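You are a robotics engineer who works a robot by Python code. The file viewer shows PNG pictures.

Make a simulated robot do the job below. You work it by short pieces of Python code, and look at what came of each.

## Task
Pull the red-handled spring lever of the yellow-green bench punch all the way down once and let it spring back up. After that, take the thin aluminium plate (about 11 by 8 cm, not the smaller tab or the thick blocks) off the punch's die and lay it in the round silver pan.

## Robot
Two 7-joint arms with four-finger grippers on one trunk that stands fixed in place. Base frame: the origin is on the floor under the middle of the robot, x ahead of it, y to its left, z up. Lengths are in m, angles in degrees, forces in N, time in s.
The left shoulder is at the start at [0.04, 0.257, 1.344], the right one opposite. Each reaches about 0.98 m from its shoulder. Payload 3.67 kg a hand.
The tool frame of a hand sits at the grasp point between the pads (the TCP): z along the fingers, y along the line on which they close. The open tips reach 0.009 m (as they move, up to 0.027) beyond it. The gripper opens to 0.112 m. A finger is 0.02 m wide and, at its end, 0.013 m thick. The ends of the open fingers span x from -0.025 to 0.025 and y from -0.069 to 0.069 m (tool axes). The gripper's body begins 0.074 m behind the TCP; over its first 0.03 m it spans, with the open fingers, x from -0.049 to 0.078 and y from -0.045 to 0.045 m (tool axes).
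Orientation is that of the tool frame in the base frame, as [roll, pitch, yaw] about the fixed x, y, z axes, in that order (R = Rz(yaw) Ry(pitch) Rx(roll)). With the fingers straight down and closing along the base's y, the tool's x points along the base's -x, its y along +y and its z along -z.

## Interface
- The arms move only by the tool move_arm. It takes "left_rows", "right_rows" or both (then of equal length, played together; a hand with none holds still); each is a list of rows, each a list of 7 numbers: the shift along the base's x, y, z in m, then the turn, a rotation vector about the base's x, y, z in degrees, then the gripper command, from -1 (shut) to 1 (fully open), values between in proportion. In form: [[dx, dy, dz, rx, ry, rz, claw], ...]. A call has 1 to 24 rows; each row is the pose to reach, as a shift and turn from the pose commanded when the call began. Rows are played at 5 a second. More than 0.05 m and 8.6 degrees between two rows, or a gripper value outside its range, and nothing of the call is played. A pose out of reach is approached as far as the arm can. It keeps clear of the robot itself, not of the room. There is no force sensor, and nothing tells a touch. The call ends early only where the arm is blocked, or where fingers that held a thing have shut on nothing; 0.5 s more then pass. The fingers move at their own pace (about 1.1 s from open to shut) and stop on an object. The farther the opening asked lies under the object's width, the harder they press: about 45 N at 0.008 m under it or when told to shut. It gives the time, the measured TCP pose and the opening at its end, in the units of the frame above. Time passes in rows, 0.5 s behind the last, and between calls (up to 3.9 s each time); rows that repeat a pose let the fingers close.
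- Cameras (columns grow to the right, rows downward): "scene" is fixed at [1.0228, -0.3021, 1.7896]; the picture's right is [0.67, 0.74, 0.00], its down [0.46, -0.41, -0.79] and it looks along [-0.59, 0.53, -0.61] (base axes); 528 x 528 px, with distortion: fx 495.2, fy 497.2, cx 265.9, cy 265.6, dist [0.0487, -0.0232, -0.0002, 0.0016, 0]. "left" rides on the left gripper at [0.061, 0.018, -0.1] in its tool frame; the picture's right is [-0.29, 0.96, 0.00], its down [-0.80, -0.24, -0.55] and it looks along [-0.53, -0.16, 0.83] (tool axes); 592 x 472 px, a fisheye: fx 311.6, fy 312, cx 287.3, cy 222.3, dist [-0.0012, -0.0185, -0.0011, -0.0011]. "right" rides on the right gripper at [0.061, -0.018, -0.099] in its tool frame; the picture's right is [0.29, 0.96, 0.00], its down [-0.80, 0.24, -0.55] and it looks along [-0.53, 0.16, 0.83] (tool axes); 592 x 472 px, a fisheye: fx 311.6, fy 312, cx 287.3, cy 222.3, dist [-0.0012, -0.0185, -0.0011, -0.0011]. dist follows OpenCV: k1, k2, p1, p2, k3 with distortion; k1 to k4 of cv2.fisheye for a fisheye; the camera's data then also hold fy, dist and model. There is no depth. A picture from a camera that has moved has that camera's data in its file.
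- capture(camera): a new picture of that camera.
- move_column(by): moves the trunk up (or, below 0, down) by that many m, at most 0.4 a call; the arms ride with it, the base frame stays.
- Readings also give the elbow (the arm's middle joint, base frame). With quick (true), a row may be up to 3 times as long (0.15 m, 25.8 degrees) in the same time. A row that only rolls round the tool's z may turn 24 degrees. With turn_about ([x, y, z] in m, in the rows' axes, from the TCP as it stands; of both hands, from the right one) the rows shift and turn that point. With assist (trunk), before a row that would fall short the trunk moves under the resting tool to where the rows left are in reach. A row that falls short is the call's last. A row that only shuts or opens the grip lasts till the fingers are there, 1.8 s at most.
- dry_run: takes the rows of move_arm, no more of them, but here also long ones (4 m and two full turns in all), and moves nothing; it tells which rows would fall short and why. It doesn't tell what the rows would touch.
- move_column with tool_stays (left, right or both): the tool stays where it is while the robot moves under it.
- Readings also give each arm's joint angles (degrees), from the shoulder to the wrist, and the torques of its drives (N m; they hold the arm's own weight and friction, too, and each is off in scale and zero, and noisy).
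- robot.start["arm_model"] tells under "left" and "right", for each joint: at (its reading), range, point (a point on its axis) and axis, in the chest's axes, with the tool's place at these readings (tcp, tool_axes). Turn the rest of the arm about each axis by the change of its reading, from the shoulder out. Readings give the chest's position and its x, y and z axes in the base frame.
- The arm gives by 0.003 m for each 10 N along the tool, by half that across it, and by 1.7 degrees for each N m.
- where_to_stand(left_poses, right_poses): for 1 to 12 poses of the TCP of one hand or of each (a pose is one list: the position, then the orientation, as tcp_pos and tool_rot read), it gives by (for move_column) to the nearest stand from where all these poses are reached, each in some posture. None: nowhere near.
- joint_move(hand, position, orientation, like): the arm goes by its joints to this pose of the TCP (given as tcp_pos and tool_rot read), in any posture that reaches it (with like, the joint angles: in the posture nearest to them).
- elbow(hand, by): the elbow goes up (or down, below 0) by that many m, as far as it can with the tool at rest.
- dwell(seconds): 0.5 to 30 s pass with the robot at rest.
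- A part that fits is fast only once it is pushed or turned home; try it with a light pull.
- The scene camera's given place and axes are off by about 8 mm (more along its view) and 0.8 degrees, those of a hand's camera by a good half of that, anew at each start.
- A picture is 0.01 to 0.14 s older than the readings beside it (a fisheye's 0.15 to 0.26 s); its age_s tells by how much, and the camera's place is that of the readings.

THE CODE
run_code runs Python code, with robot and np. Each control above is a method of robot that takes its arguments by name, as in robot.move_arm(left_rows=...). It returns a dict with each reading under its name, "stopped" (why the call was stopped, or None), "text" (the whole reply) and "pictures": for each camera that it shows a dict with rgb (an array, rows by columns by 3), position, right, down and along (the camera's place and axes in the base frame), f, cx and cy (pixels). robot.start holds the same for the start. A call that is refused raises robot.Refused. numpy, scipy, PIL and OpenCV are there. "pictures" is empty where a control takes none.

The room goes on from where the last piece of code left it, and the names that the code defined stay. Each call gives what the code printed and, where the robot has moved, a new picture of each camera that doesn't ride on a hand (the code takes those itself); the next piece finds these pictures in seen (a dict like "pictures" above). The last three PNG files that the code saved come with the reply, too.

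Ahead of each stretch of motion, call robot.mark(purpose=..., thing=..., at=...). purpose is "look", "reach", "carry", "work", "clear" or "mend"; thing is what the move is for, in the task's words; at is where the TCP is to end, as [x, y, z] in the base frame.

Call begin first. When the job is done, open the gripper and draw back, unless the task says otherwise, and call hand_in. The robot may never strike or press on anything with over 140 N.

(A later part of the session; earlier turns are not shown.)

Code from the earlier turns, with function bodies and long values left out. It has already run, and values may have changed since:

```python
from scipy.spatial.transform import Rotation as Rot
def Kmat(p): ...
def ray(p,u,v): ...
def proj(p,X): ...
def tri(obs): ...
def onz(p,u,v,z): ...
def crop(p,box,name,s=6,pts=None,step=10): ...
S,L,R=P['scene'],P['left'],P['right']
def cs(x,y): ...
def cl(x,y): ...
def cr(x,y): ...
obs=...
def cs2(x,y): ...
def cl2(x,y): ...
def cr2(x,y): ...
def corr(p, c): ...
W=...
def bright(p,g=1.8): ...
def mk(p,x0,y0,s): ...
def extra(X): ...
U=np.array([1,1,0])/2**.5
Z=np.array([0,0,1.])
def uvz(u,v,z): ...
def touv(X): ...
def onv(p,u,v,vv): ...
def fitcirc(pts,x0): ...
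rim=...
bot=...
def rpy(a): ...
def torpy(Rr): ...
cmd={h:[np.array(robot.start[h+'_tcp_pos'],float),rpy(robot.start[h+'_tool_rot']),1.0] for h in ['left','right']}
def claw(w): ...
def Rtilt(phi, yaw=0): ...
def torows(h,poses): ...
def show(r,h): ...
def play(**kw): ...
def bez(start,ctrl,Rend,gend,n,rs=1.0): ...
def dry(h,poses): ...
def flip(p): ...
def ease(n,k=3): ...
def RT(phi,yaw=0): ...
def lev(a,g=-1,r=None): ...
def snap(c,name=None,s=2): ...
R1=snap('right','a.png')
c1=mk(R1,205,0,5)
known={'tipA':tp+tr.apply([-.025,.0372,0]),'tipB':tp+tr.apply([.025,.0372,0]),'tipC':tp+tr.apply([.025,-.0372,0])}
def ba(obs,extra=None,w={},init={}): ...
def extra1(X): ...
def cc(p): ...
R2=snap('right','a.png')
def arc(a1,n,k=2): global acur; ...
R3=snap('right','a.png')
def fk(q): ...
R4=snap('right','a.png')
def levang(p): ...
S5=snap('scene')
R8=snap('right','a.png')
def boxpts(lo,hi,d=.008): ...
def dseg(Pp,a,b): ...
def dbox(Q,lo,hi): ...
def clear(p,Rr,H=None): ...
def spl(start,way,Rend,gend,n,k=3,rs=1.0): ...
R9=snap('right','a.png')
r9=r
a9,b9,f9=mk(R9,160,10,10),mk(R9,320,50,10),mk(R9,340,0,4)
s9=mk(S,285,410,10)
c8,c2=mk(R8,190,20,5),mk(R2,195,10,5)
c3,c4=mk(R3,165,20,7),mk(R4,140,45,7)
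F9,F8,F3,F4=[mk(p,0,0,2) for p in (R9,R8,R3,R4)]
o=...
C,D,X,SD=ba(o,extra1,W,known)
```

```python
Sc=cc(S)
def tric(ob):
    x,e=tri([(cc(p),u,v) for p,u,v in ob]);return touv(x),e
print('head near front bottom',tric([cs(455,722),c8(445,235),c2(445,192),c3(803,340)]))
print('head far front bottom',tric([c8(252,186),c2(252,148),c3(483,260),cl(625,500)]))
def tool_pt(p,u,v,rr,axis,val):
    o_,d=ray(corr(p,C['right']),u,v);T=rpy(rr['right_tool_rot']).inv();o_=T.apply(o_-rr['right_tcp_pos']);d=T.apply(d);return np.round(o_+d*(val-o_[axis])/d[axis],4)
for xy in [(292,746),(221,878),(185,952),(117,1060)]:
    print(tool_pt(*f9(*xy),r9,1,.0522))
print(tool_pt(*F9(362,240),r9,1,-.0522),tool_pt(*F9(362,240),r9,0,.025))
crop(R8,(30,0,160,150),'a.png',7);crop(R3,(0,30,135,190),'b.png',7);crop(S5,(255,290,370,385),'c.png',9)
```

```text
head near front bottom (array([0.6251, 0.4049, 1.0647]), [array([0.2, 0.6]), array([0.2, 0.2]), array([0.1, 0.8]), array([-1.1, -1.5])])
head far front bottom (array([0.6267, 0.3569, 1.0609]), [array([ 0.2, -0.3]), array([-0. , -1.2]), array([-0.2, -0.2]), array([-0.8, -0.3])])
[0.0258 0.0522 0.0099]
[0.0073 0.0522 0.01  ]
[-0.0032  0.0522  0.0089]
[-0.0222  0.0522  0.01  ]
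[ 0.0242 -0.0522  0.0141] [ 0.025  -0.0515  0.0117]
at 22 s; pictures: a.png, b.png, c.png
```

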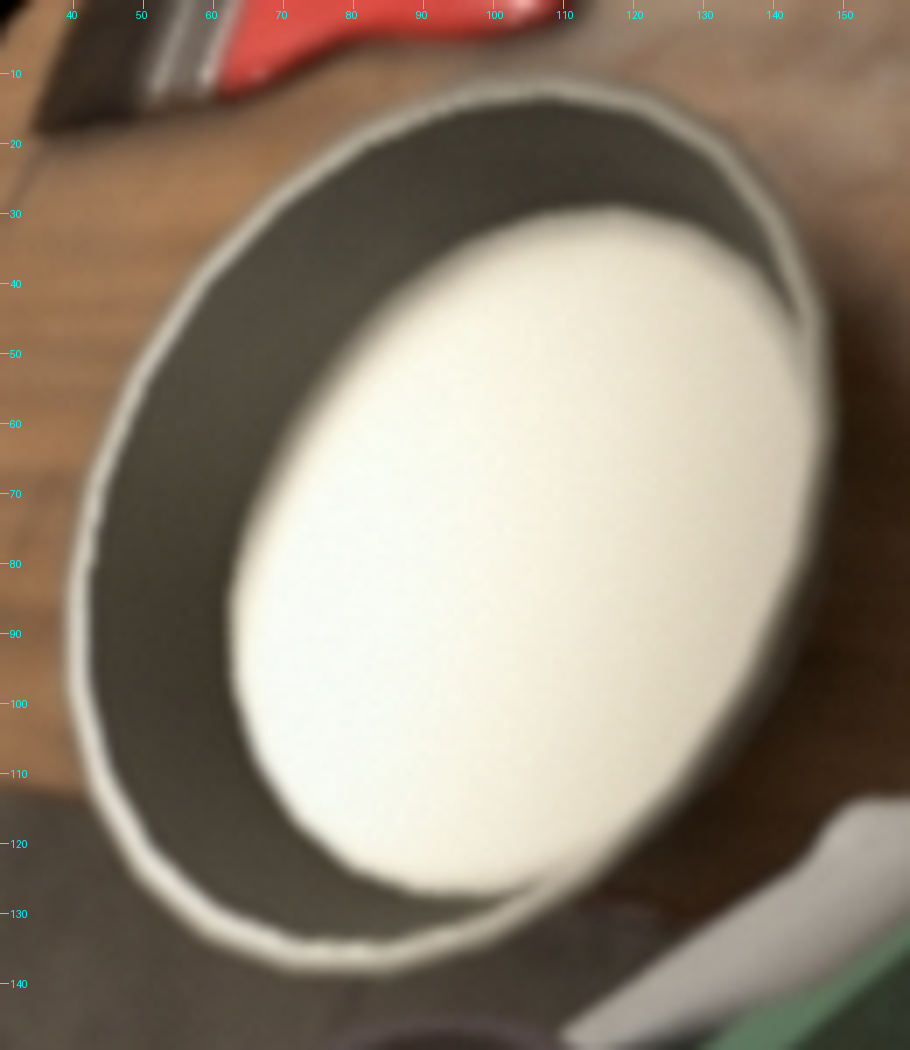

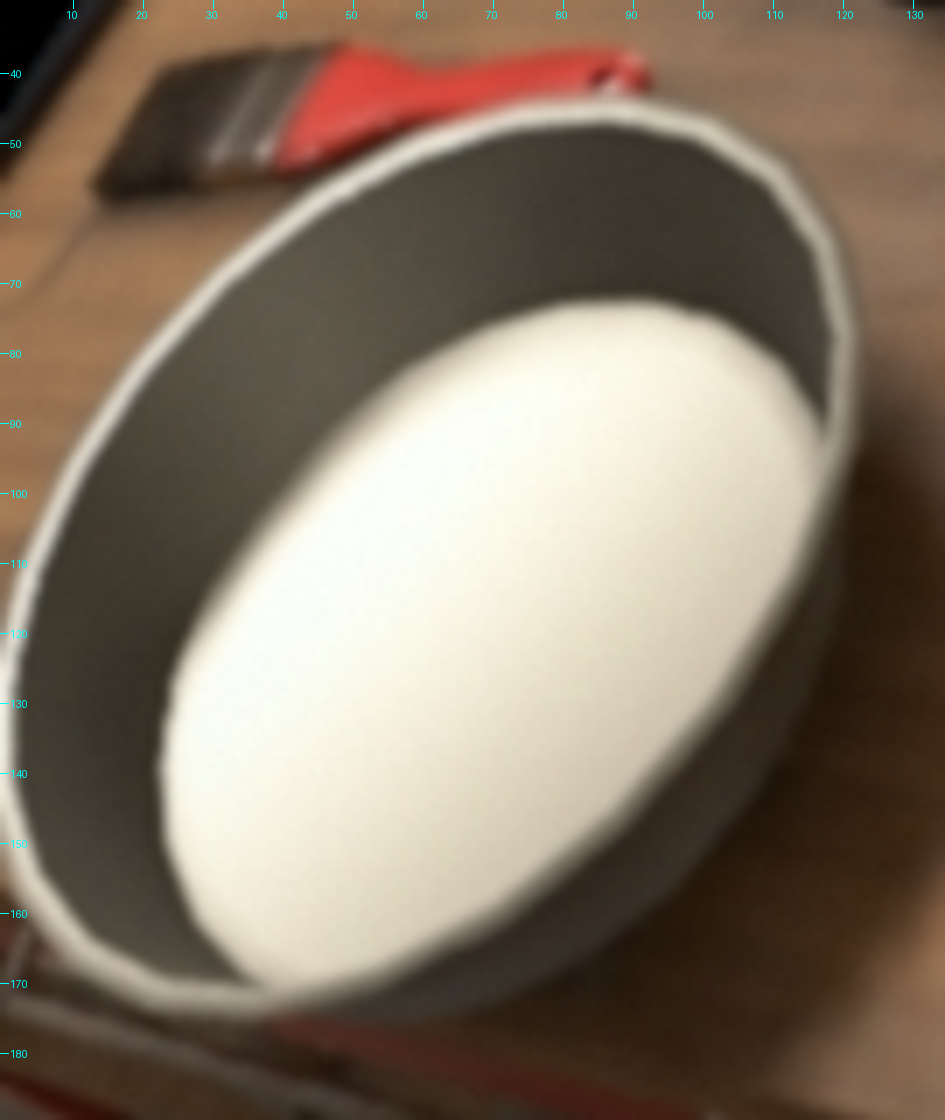

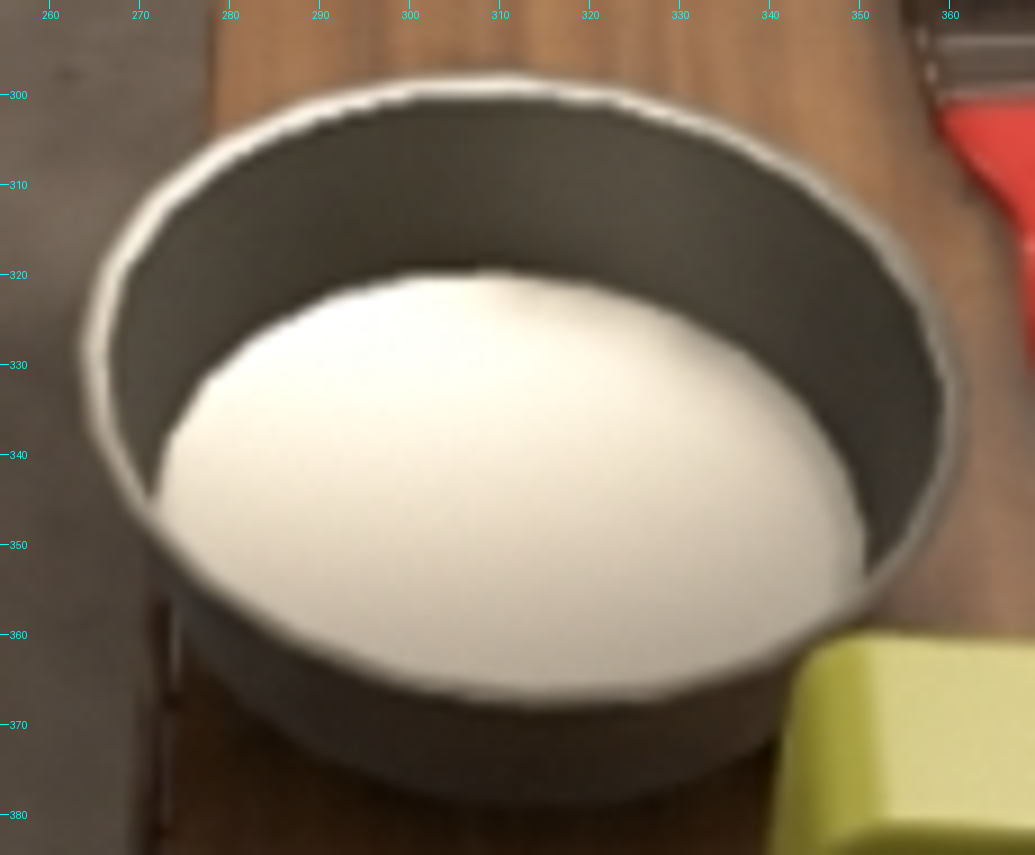

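```python
p8,p3,p5=mk(R8,30,0,7),mk(R3,0,30,7),mk(S,255,290,9)
rim=rim[6:]+[p8(*a) for a in [(545,90),(78,640),(340,958),(822,400),(205,277),(720,150),(140,870)]]+[p3(*a) for a in [(600,110),(845,335),(225,272),(75,470),(160,995)]]+[p5(*a) for a in [(95,355),(500,85),(955,410),(540,699),(225,150),(810,183),(295,638)]]
bot=bot[4:]+[p8(*a) for a in [(610,205),(230,620),(460,898),(350,345),(300,820),(760,265)]]+[p3(*a) for a in [(620,298),(160,770),(320,450),(780,360),(200,915)]]+[p5(*a) for a in [(170,437),(330,296),(490,270),(690,320),(865,535),(800,393)]]
pr,e=fitcirc(rim,[.46,.36,.95,.12]);print(touv(pr[:3]),pr,e)
pb,e=fitcirc(bot,[.46,.36,.885,.1]);print(touv(pb[:3]),pb,e)
for phi in [5,8,12]:
  for yaw in [0,15]:
    ps=[(uvz(.54,.397,.93),RT(10),1),(uvz(.49,.39,.955),RT(10),1),(uvz(.49,.25,1.02),RT(phi,yaw/2),1),(uvz(.55,.09,1.0),RT(phi,yaw),1),(uvz(.55,.09,.91),RT(phi,yaw),1)]
    print(phi,yaw,dry('right',ps))
```

```text
[0.5897 0.0804 0.9463] [0.47389888 0.3601282  0.94630602 0.11546466] [ 0.0004  0.0012  0.0004 -0.0002  0.001   0.0022 -0.0018  0.0005 -0.0004
 -0.0001 -0.0012 -0.002  -0.0012  0.0007 -0.0011 -0.0002  0.0023 -0.0002
  0.0002 -0.0001 -0.0022 -0.0007 -0.0004  0.0011  0.0005 -0.0005  0.0018
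  0.0003 -0.0004]
[0.5905 0.082  0.8895] [0.47554043 0.35951627 0.88945088 0.09804601] [-0.0003  0.0015 -0.0007 -0.0012  0.0007  0.0007 -0.0023  0.001   0.0006
  0.0005 -0.0035 -0.0007  0.001  -0.0001  0.     -0.0055  0.0001 -0.0016
  0.0012  0.0025  0.0026  0.0011 -0.0001  0.0025]
5 0 right hand would fall short: row 4, 5 (row 4: the arm would meet the robot's body; short by 0.016 m and 0.0 degrees; no clear posture reaches the last pose from here; it does with the tool turned by [15.0, 0.0, 1.0] degrees about the base axes; with assist the robot looks for a place from which the rows are in reach)
5 15 right hand would fall short: row 4, 5 (row 4: the arm would meet the robot's body; short by 0.014 m and 1.0 degrees; no clear posture reaches the last pose from here; it does with the tool turned by [14.0, 4.0, 1.0] degrees about the base axes; with assist the robot looks for a place from which the rows are in reach)
8 0 right hand would fall short: row 4, 5 (row 4: the arm would meet the robot's body; short by 0.004 m and 0.0 degrees; the last pose is in reach with the trunk moved by -0.1 m; with assist the robot looks for a place from which the rows are in reach)
8 15 right hand would fall short: row 5 (row 5: the arm would meet the robot's body; short by 0.075 m and 0.0 degrees; the last pose is in reach with the trunk moved by -0.1 m; with assist the robot looks for a place from which the rows are in reach)
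12 0 right hand would fall short: row 5 (row 5: the arm would meet the robot's body; short by 0.03 m and 0.0 degrees; the last pose is in reach with the trunk moved by -0.05 m; with assist the robot looks for a place from which the rows are in reach)
12 15 right hand would fall short: row 5 (row 5: the arm would meet the robot's body; short by 0.01 m and 0.0 degrees; the last pose is in reach with the trunk moved by -0.05 m; with assist the robot looks for a place from which the rows are in reach)
at 22 s; pictures: scene
```

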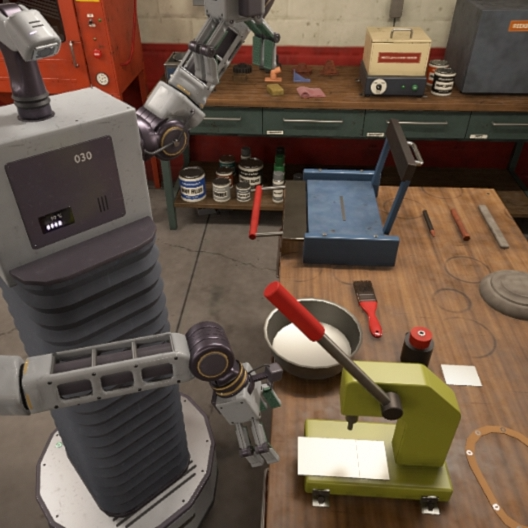

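```python
gp=uvz(.5405,.397,.930)
ps=bez(cmd['right'],[uvz(.53,.397,.96),gp],RT(8),claw(.098),7)
print([clear(*p[:2]) for p in ps][-1],dry('right',ps))
robot.mark(purpose='reach',thing='thin aluminium plate',at=[float(a) for a in gp])
r=play(right=ps);r10=r
R10=snap('right','a.png')
ks=['pl_front_far','pl_front_near','seam_far','bolt1','base_far_front','base_near_front','br1','br2']
crop(R10,(110,30,470,290),'c.png',3,proj(cc(R10),[X[k] for k in ks]))
S10=snap('scene');crop(S10,(230,360,410,520),'b.png',6)
```

```text
[0.045 0.006] every row is in reach
right t 24.2 stopped None uvz [0.5377 0.397  0.9312] err [-0.0028 -0.      0.0012] roterr [ 0.1  -0.3   0.01] w 0.0974 
  q [69.6, -1.6, -84.8, 49.8, -110.3, 73.4, 7.2] tau [29.79, -3.78, 9.52, 3.27, -0.29, -0.3, -0.08] elbow [0.3699, -0.2147, 1.2263]
at 24 s; pictures: scene, a.png, c.png, b.png
```

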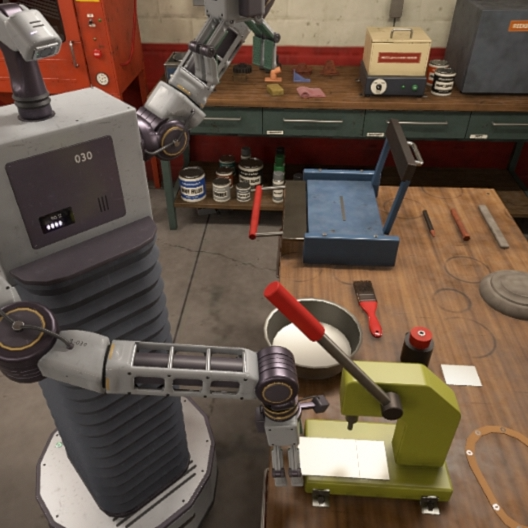

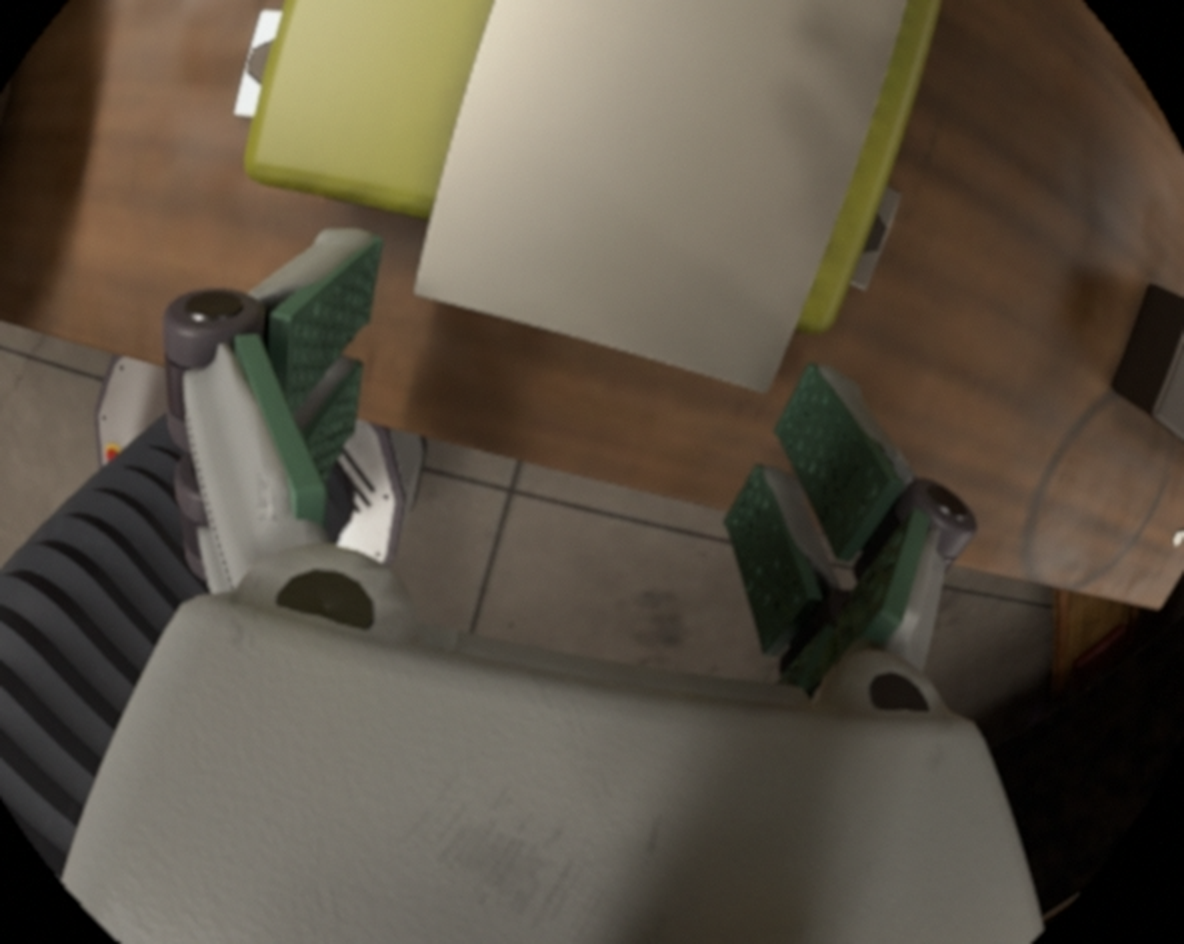

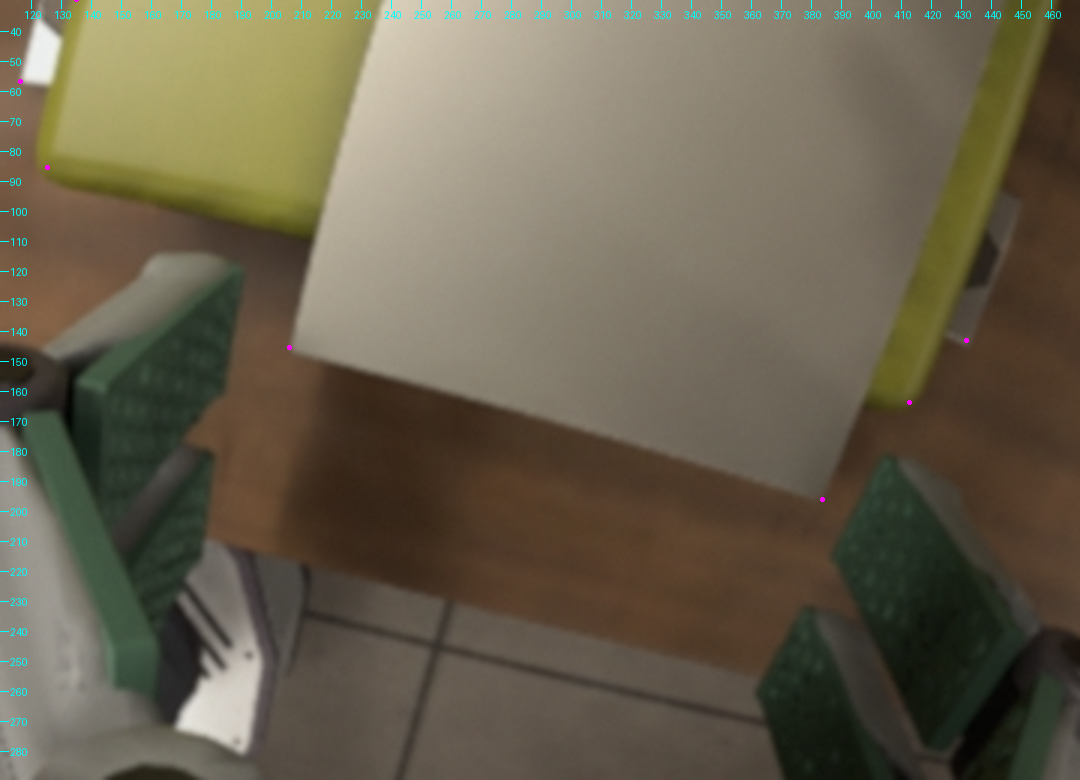

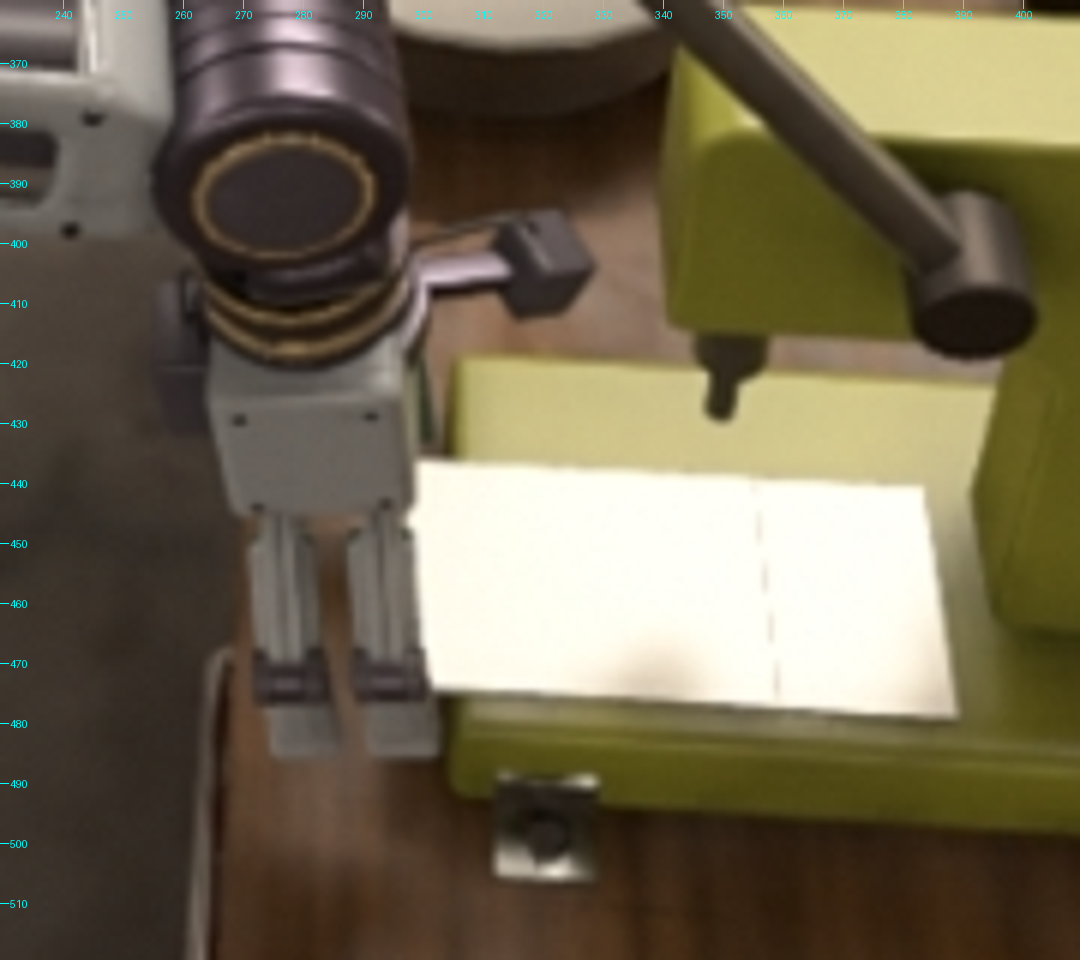

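```python
c10=mk(R10,110,30,3)
tp=np.array(r['right_tcp_pos']);tr=rpy(r['right_tool_rot'])
for xy,y in [((243,266),-.0487),((884,454),.0487)]:
    q=tool_pt(*c10(*xy),r,1,y);print(q,touv(tp+tr.apply(q)))
for xy in [(310,238),(150,205),(868,408)]: print('base',touv(onz(cc(R10),*c10(*xy)[1:],.916)))
for xy in [(291,350),(821,500)]: print('plate',touv(onz(cc(R10),*c10(*xy)[1:],.923)))
```

```text
[ 0.026  -0.0487  0.0119] [0.565  0.3482 0.923 ]
[0.0243 0.0487 0.0155] [0.5639 0.4456 0.919 ]
base [0.5698 0.3553 0.916 ]
base [0.5696 0.3307 0.916 ]
base [0.5693 0.4415 0.916 ]
plate [0.5551 0.3574 0.923 ]
plate [0.5549 0.4368 0.923 ]
at 24 s; pictures: none, as the robot has not moved
```

```python
gp=uvz(.5425,.397,.928);G=claw(.068)
r=play(right=[(gp,RT(8),claw(.09)),(gp,RT(8),G)])
R11=snap('right','c.png')
if .074<r['right_gripper_width']<.083:
    out=gp-U*.05+Z*.0005
    robot.mark(purpose='carry',thing='thin aluminium plate',at=[float(a) for a in out])
    r=play(right=bez(cmd['right'],[out],RT(8),G,6))
r12=r
R12=snap('right','a.png')
S12=snap('scene');crop(S12,(210,360,410,520),'b.png',6)
```

```text
right t 24.9 stopped None uvz [0.5395 0.3966 0.9285] err [-0.003  -0.0004  0.0005] roterr [-0.2  -0.4  -0.03] w 0.0797 
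  q [69.7, -2.3, -85.0, 48.8, -110.5, 73.2, 7.0] tau [27.2, -4.09, 9.44, 3.3, -0.18, -0.28, 0.0] elbow [0.3679, -0.211, 1.224]
right t 26.6 stopped None uvz [0.4904 0.3973 0.9281] err [-0.0021  0.0003 -0.0004] roterr [-0.3  -0.2   0.06] w 0.0797 
  q [68.6, 8.4, -86.2, 66.2, -112.1, 74.5, 13.9] tau [28.0, -1.9, 11.59, 3.27, -0.25, -0.2, -0.04] elbow [0.3674, -0.2749, 1.2154]
at 27 s; pictures: scene, c.png, a.png, b.png
```

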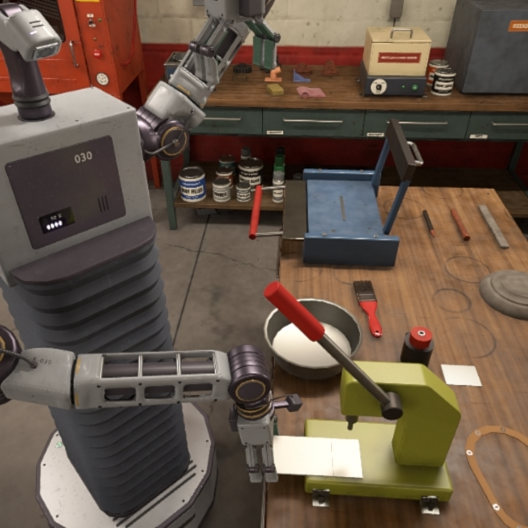

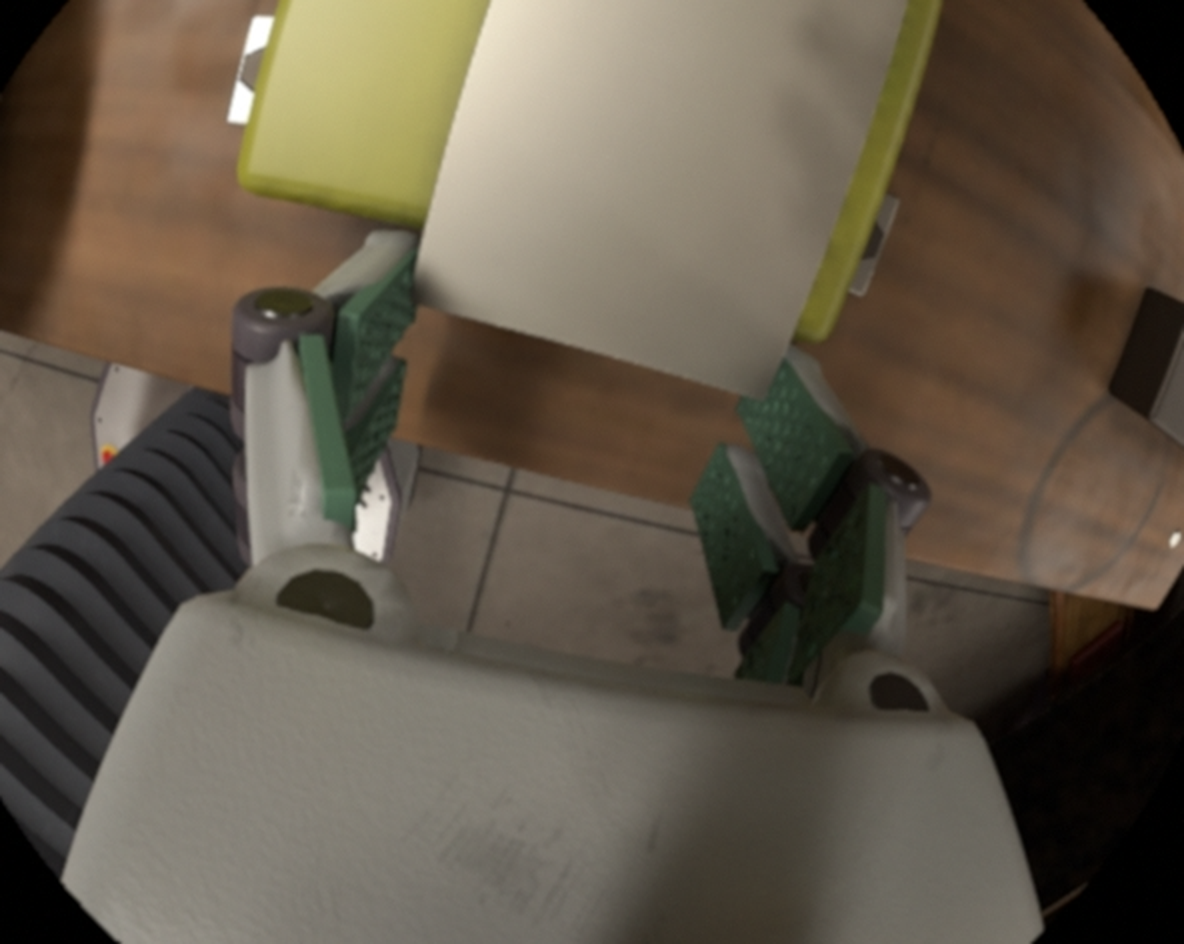

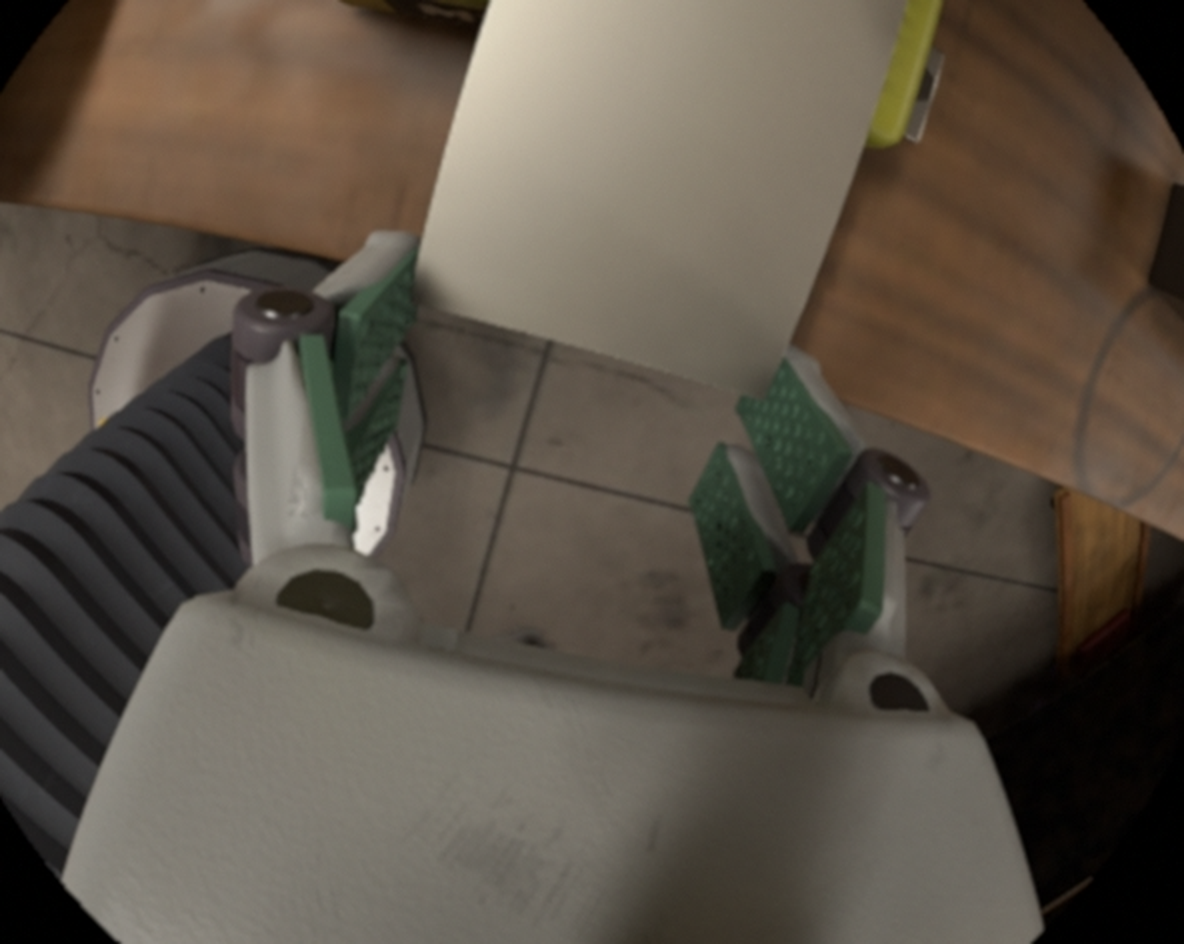

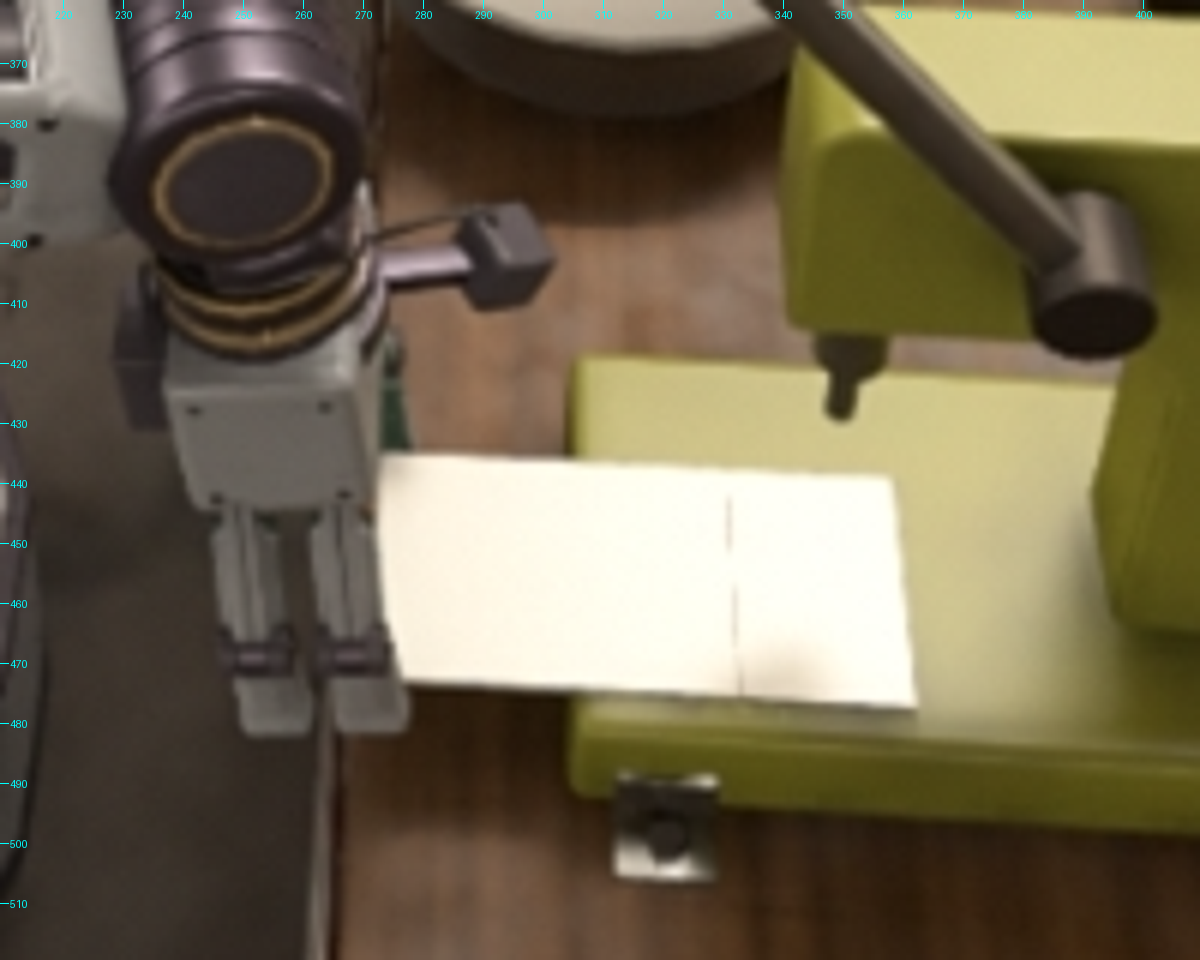

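```python
for dz in [.1,.15,.2]:
  for phi in [2,5]:
    for yaw in [0,10]:
        ps=[(uvz(.544,.397,.931),RT(5),1),(uvz(.47,.37,.96),RT(5),1),(uvz(.49,.25,1.03),RT(5,yaw/2),1),(uvz(.54,.085,1.0+dz),RT(5,yaw),1),(uvz(.54,.085,.908+dz),RT(phi,yaw),1)]
        print(dz,phi,yaw,dry('right',ps))
print(robot.where_to_stand(right_poses=[[*map(float,uvz(.54,.085,z)),*torpy(RT(2))] for z in [.908,1.02]])['text'])
```

```text
0.1 2 0 right hand would fall short: row 5 (row 5: joint 2 at its end (1 is at the shoulder); short by 0.074 m and 2.0 degrees; no clear posture reaches the last pose from here; it does with the tool turned by [11.0, 11.0, 0.0] degrees about the base axes; with assist the robot looks for a place from which the rows are in reach)
0.1 2 10 right hand would fall short: row 5 (row 5: joint 2 at its end (1 is at the shoulder); short by 0.064 m and 3.0 degrees; no clear posture reaches the last pose from here; it does with the tool turned by [15.0, 3.0, 0.0] degrees about the base axes; with assist the robot looks for a place from which the rows are in reach)
0.1 5 0 right hand would fall short: row 5 (row 5: the arm would meet the robot's body; short by 0.025 m and 0.0 degrees; the last pose is in reach with the trunk moved by -0.05 m; with assist the robot looks for a place from which the rows are in reach)
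0.1 5 10 right hand would fall short: row 5 (row 5: the arm would meet the robot's body; short by 0.021 m and 0.0 degrees; the last pose is in reach with the trunk moved by -0.05 m; with assist the robot looks for a place from which the rows are in reach)
0.15 2 0 right hand would fall short: row 5 (row 5: joint 2 at its end (1 is at the shoulder); short by 0.069 m and 2.0 degrees; no clear posture reaches the last pose from here; it does with the tool turned by [11.0, 11.0, 0.0] degrees about the base axes; with assist the robot looks for a place from which the rows are in reach)
0.15 2 10 right hand would fall short: row 5 (row 5: joint 2 at its end (1 is at the shoulder); short by 0.057 m and 2.0 degrees; no clear posture reaches the last pose from here; it does with the tool turned by [9.0, 12.0, 0.0] degrees about the base axes; with assist the robot looks for a place from which the rows are in reach)
0.15 5 0 every row is in reach
0.15 5 10 every row is in reach
0.2 2 0 right hand would fall short: row 5 (row 5: joint 2 at its end (1 is at the shoulder); short by 0.08 m and 2.0 degrees; no clear posture reaches the last pose from here; it does with the tool turned by [11.0, 11.0, 0.0] degrees about the base axes; with assist the robot looks for a place from which the rows are in reach)
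0.2 2 10 right hand would fall short: row 5 (row 5: joint 2 at its end (1 is at the shoulder); short by 0.063 m and 3.0 degrees; no clear posture reaches the last pose from here; it does with the tool turned by [9.0, 12.0, 0.0] degrees about the base axes; with assist the robot looks for a place from which the rows are in reach)
0.2 5 0 every row is in reach
0.2 5 10 every row is in reach
by: None
at 27 s; pictures: scene
```

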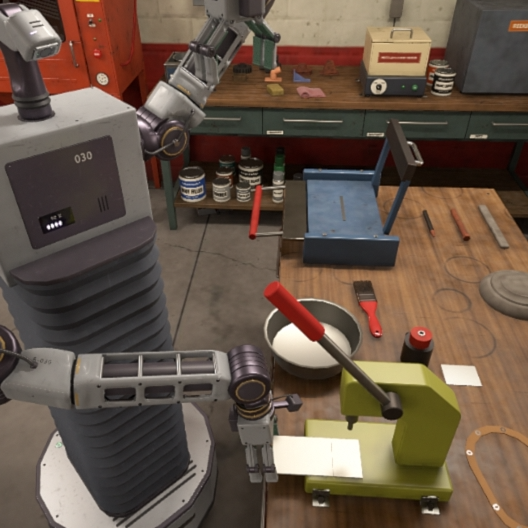

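```python
PC=uvz(.590,.081,0)
def panpose(z,phi,yaw,g=G,off=.048):
    d=Rot.from_rotvec(Z*np.radians(yaw)).apply(U);return (PC-d*off+Z*z,RT(phi,yaw),g)
for yaw in [30,45,65]:
  for dz in [0,.1,.15]:
    for phi in [3,6]:
        ps=[(uvz(.544,.397,.931),RT(7),1),(uvz(.47,.37,.96),RT(7),1),(uvz(.49,.25,1.03),RT(7,yaw/2),1),panpose(1.0+dz,7,yaw),panpose(.908+dz,phi,yaw)]
        print(yaw,dz,phi,dry('right',ps)[:170])
```

```text
30 0 3 right hand would fall short: row 5 (row 5: the arm would meet the robot's body; short by 0.065 m and 3.0 degrees; the last pose is in reach with the trunk moved by -0.2 m
30 0 6 right hand would fall short: row 5 (row 5: the arm would meet the robot's body; short by 0.044 m and 0.0 degrees; the last pose is in reach with the trunk moved by -0.1 m
30 0.1 3 right hand would fall short: row 5 (row 5: the arm would meet the robot's body; short by 0.019 m and 1.0 degrees; the last pose is in reach with the trunk moved by -0.1 m
30 0.1 6 every row is in reach
30 0.15 3 every row is in reach
30 0.15 6 every row is in reach
45 0 3 right hand would fall short: row 5 (row 5: the arm would meet the robot's body; short by 0.075 m and 3.0 degrees; no clear posture reaches the last pose from here; it doe
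45 0 6 right hand would fall short: row 5 (row 5: the arm would meet the robot's body; short by 0.064 m and 1.0 degrees; the last pose is in reach with the trunk moved by -0.15 
45 0.1 3 right hand would fall short: row 5 (row 5: joint 2 at its end (1 is at the shoulder); short by 0.023 m and 1.0 degrees; no clear posture reaches the last pose from here; 
45 0.1 6 every row is in reach
45 0.15 3 right hand would fall short: row 5 (row 5: joint 2 at its end (1 is at the shoulder); short by 0.011 m and 1.0 degrees; no clear posture reaches the last pose from here; 
45 0.15 6 every row is in reach
65 0 3 right hand would fall short: row 4, 5 (row 4: joint 2 at its end (1 is at the shoulder); short by 0.009 m and 2.0 degrees; no clear posture reaches the last pose from her
65 0 6 right hand would fall short: row 4, 5 (row 4: joint 2 at its end (1 is at the shoulder); short by 0.009 m and 2.0 degrees; no clear posture reaches the last pose from her
65 0.1 3 right hand would fall short: row 5 (row 5: joint 2 at its end (1 is at the shoulder); short by 0.093 m and 4.0 degrees; no clear posture reaches the last pose from here; 
65 0.1 6 right hand would fall short: row 5 (row 5: joint 2 at its end (1 is at the shoulder); short by 0.089 m and 2.0 degrees; no clear posture reaches the last pose from here; 
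65 0.15 3 right hand would fall short: row 5 (row 5: joint 2 at its end (1 is at the shoulder); short by 0.093 m and 4.0 degrees; no clear posture reaches the last pose from here; 
65 0.15 6 right hand would fall short: row 5 (row 5: joint 2 at its end (1 is at the shoulder); short by 0.058 m and 1.0 degrees; no clear posture reaches the last pose from here;
at 27 s; pictures: scene
```

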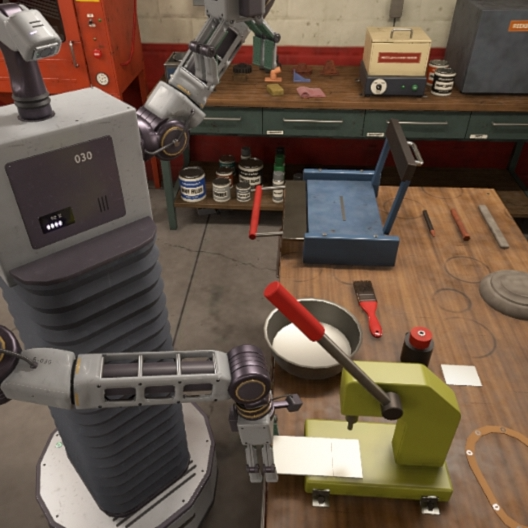

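```python
gp2=uvz(.5425,.397,.9295)
robot.mark(purpose='reach',thing='thin aluminium plate',at=[float(a) for a in gp2])
r=play(right=[(cmd['right'][0],RT(8),claw(.094))])
R13=snap('right','a.png')
S13=snap('scene');crop(S13,(210,360,410,520),'b.png',6)
```

```text
right t 27.1 stopped None uvz [0.4894 0.3968 0.9279] err [-0.0031 -0.0002 -0.0006] roterr [-0.3  -0.2   0.06] w 0.0936 
  q [68.6, 8.5, -86.1, 66.3, -112.0, 74.6, 13.9] tau [29.19, -3.46, 11.04, 2.41, -0.21, -0.19, -0.03] elbow [0.3719, -0.2798, 1.2152]
at 27 s; pictures: scene, a.png, b.png
```

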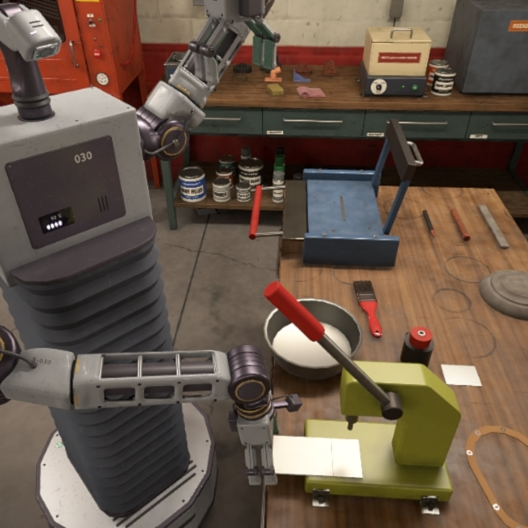

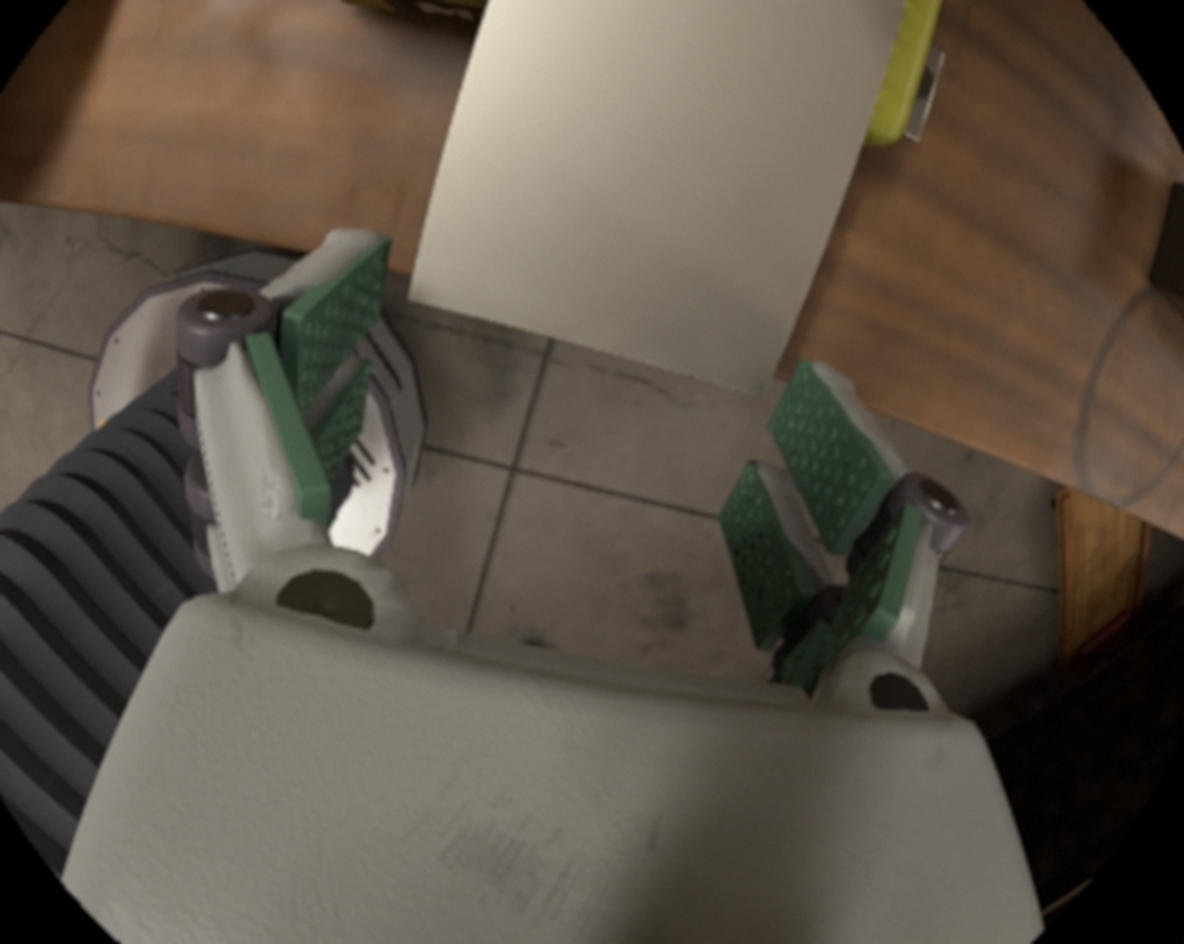

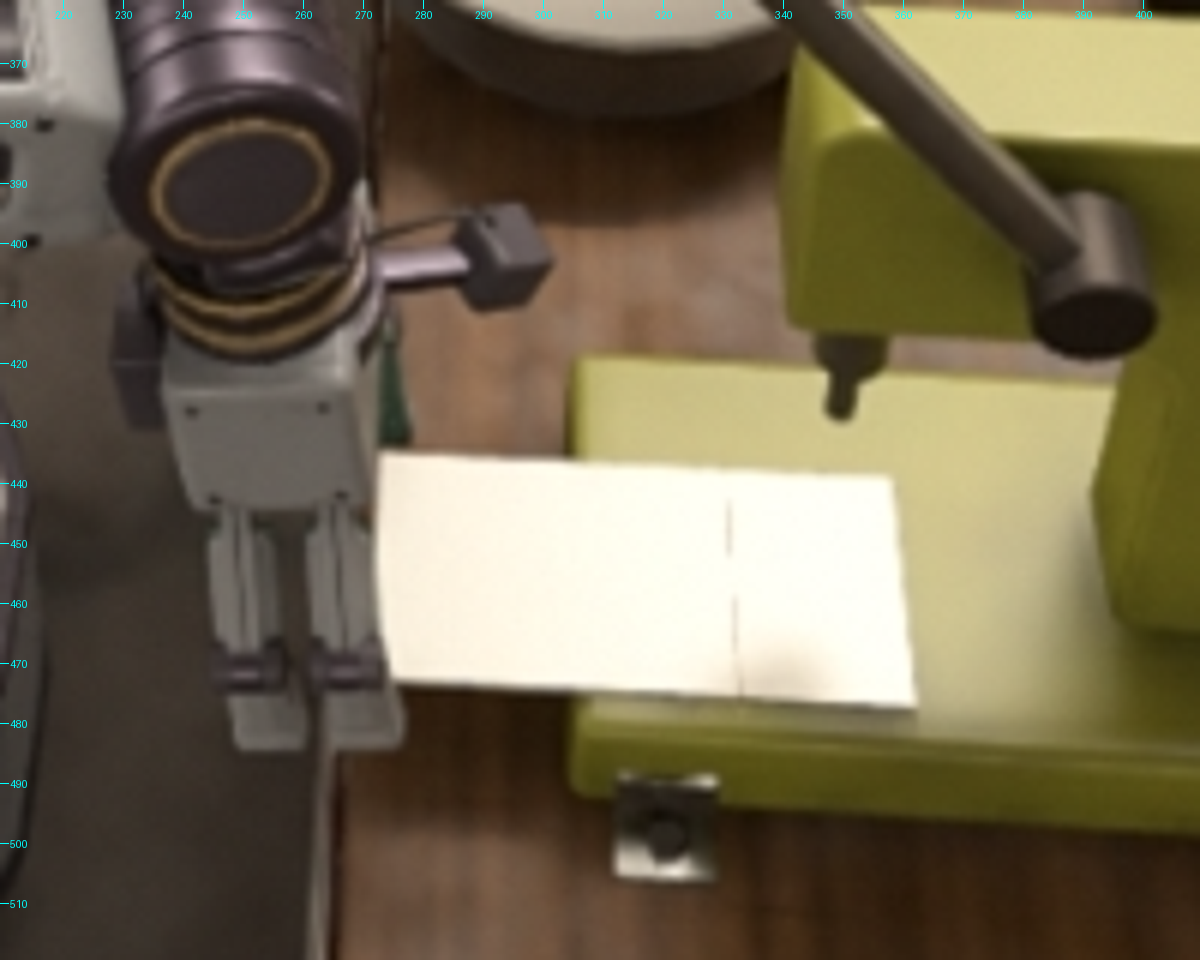

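```python
r=play(right=bez(cmd['right'],[gp2],RT(8),claw(.094),6)+[(gp2,RT(8),G)]);r14=r
R14=snap('right','a.png')
S14=snap('scene');crop(S14,(210,360,410,520),'b.png',6)
```

```text
right t 29.2 stopped None uvz [0.5409 0.3966 0.9296] err [-0.0016 -0.0004  0.0001] roterr [-0.1  -0.3  -0.01] w 0.0796 
  q [69.8, -2.3, -85.0, 48.8, -110.1, 73.1, 6.8] tau [29.83, -3.8, 9.25, 2.61, -0.12, -0.29, -0.01] elbow [0.3704, -0.2096, 1.2265]
at 29 s; pictures: scene, a.png, b.png
```

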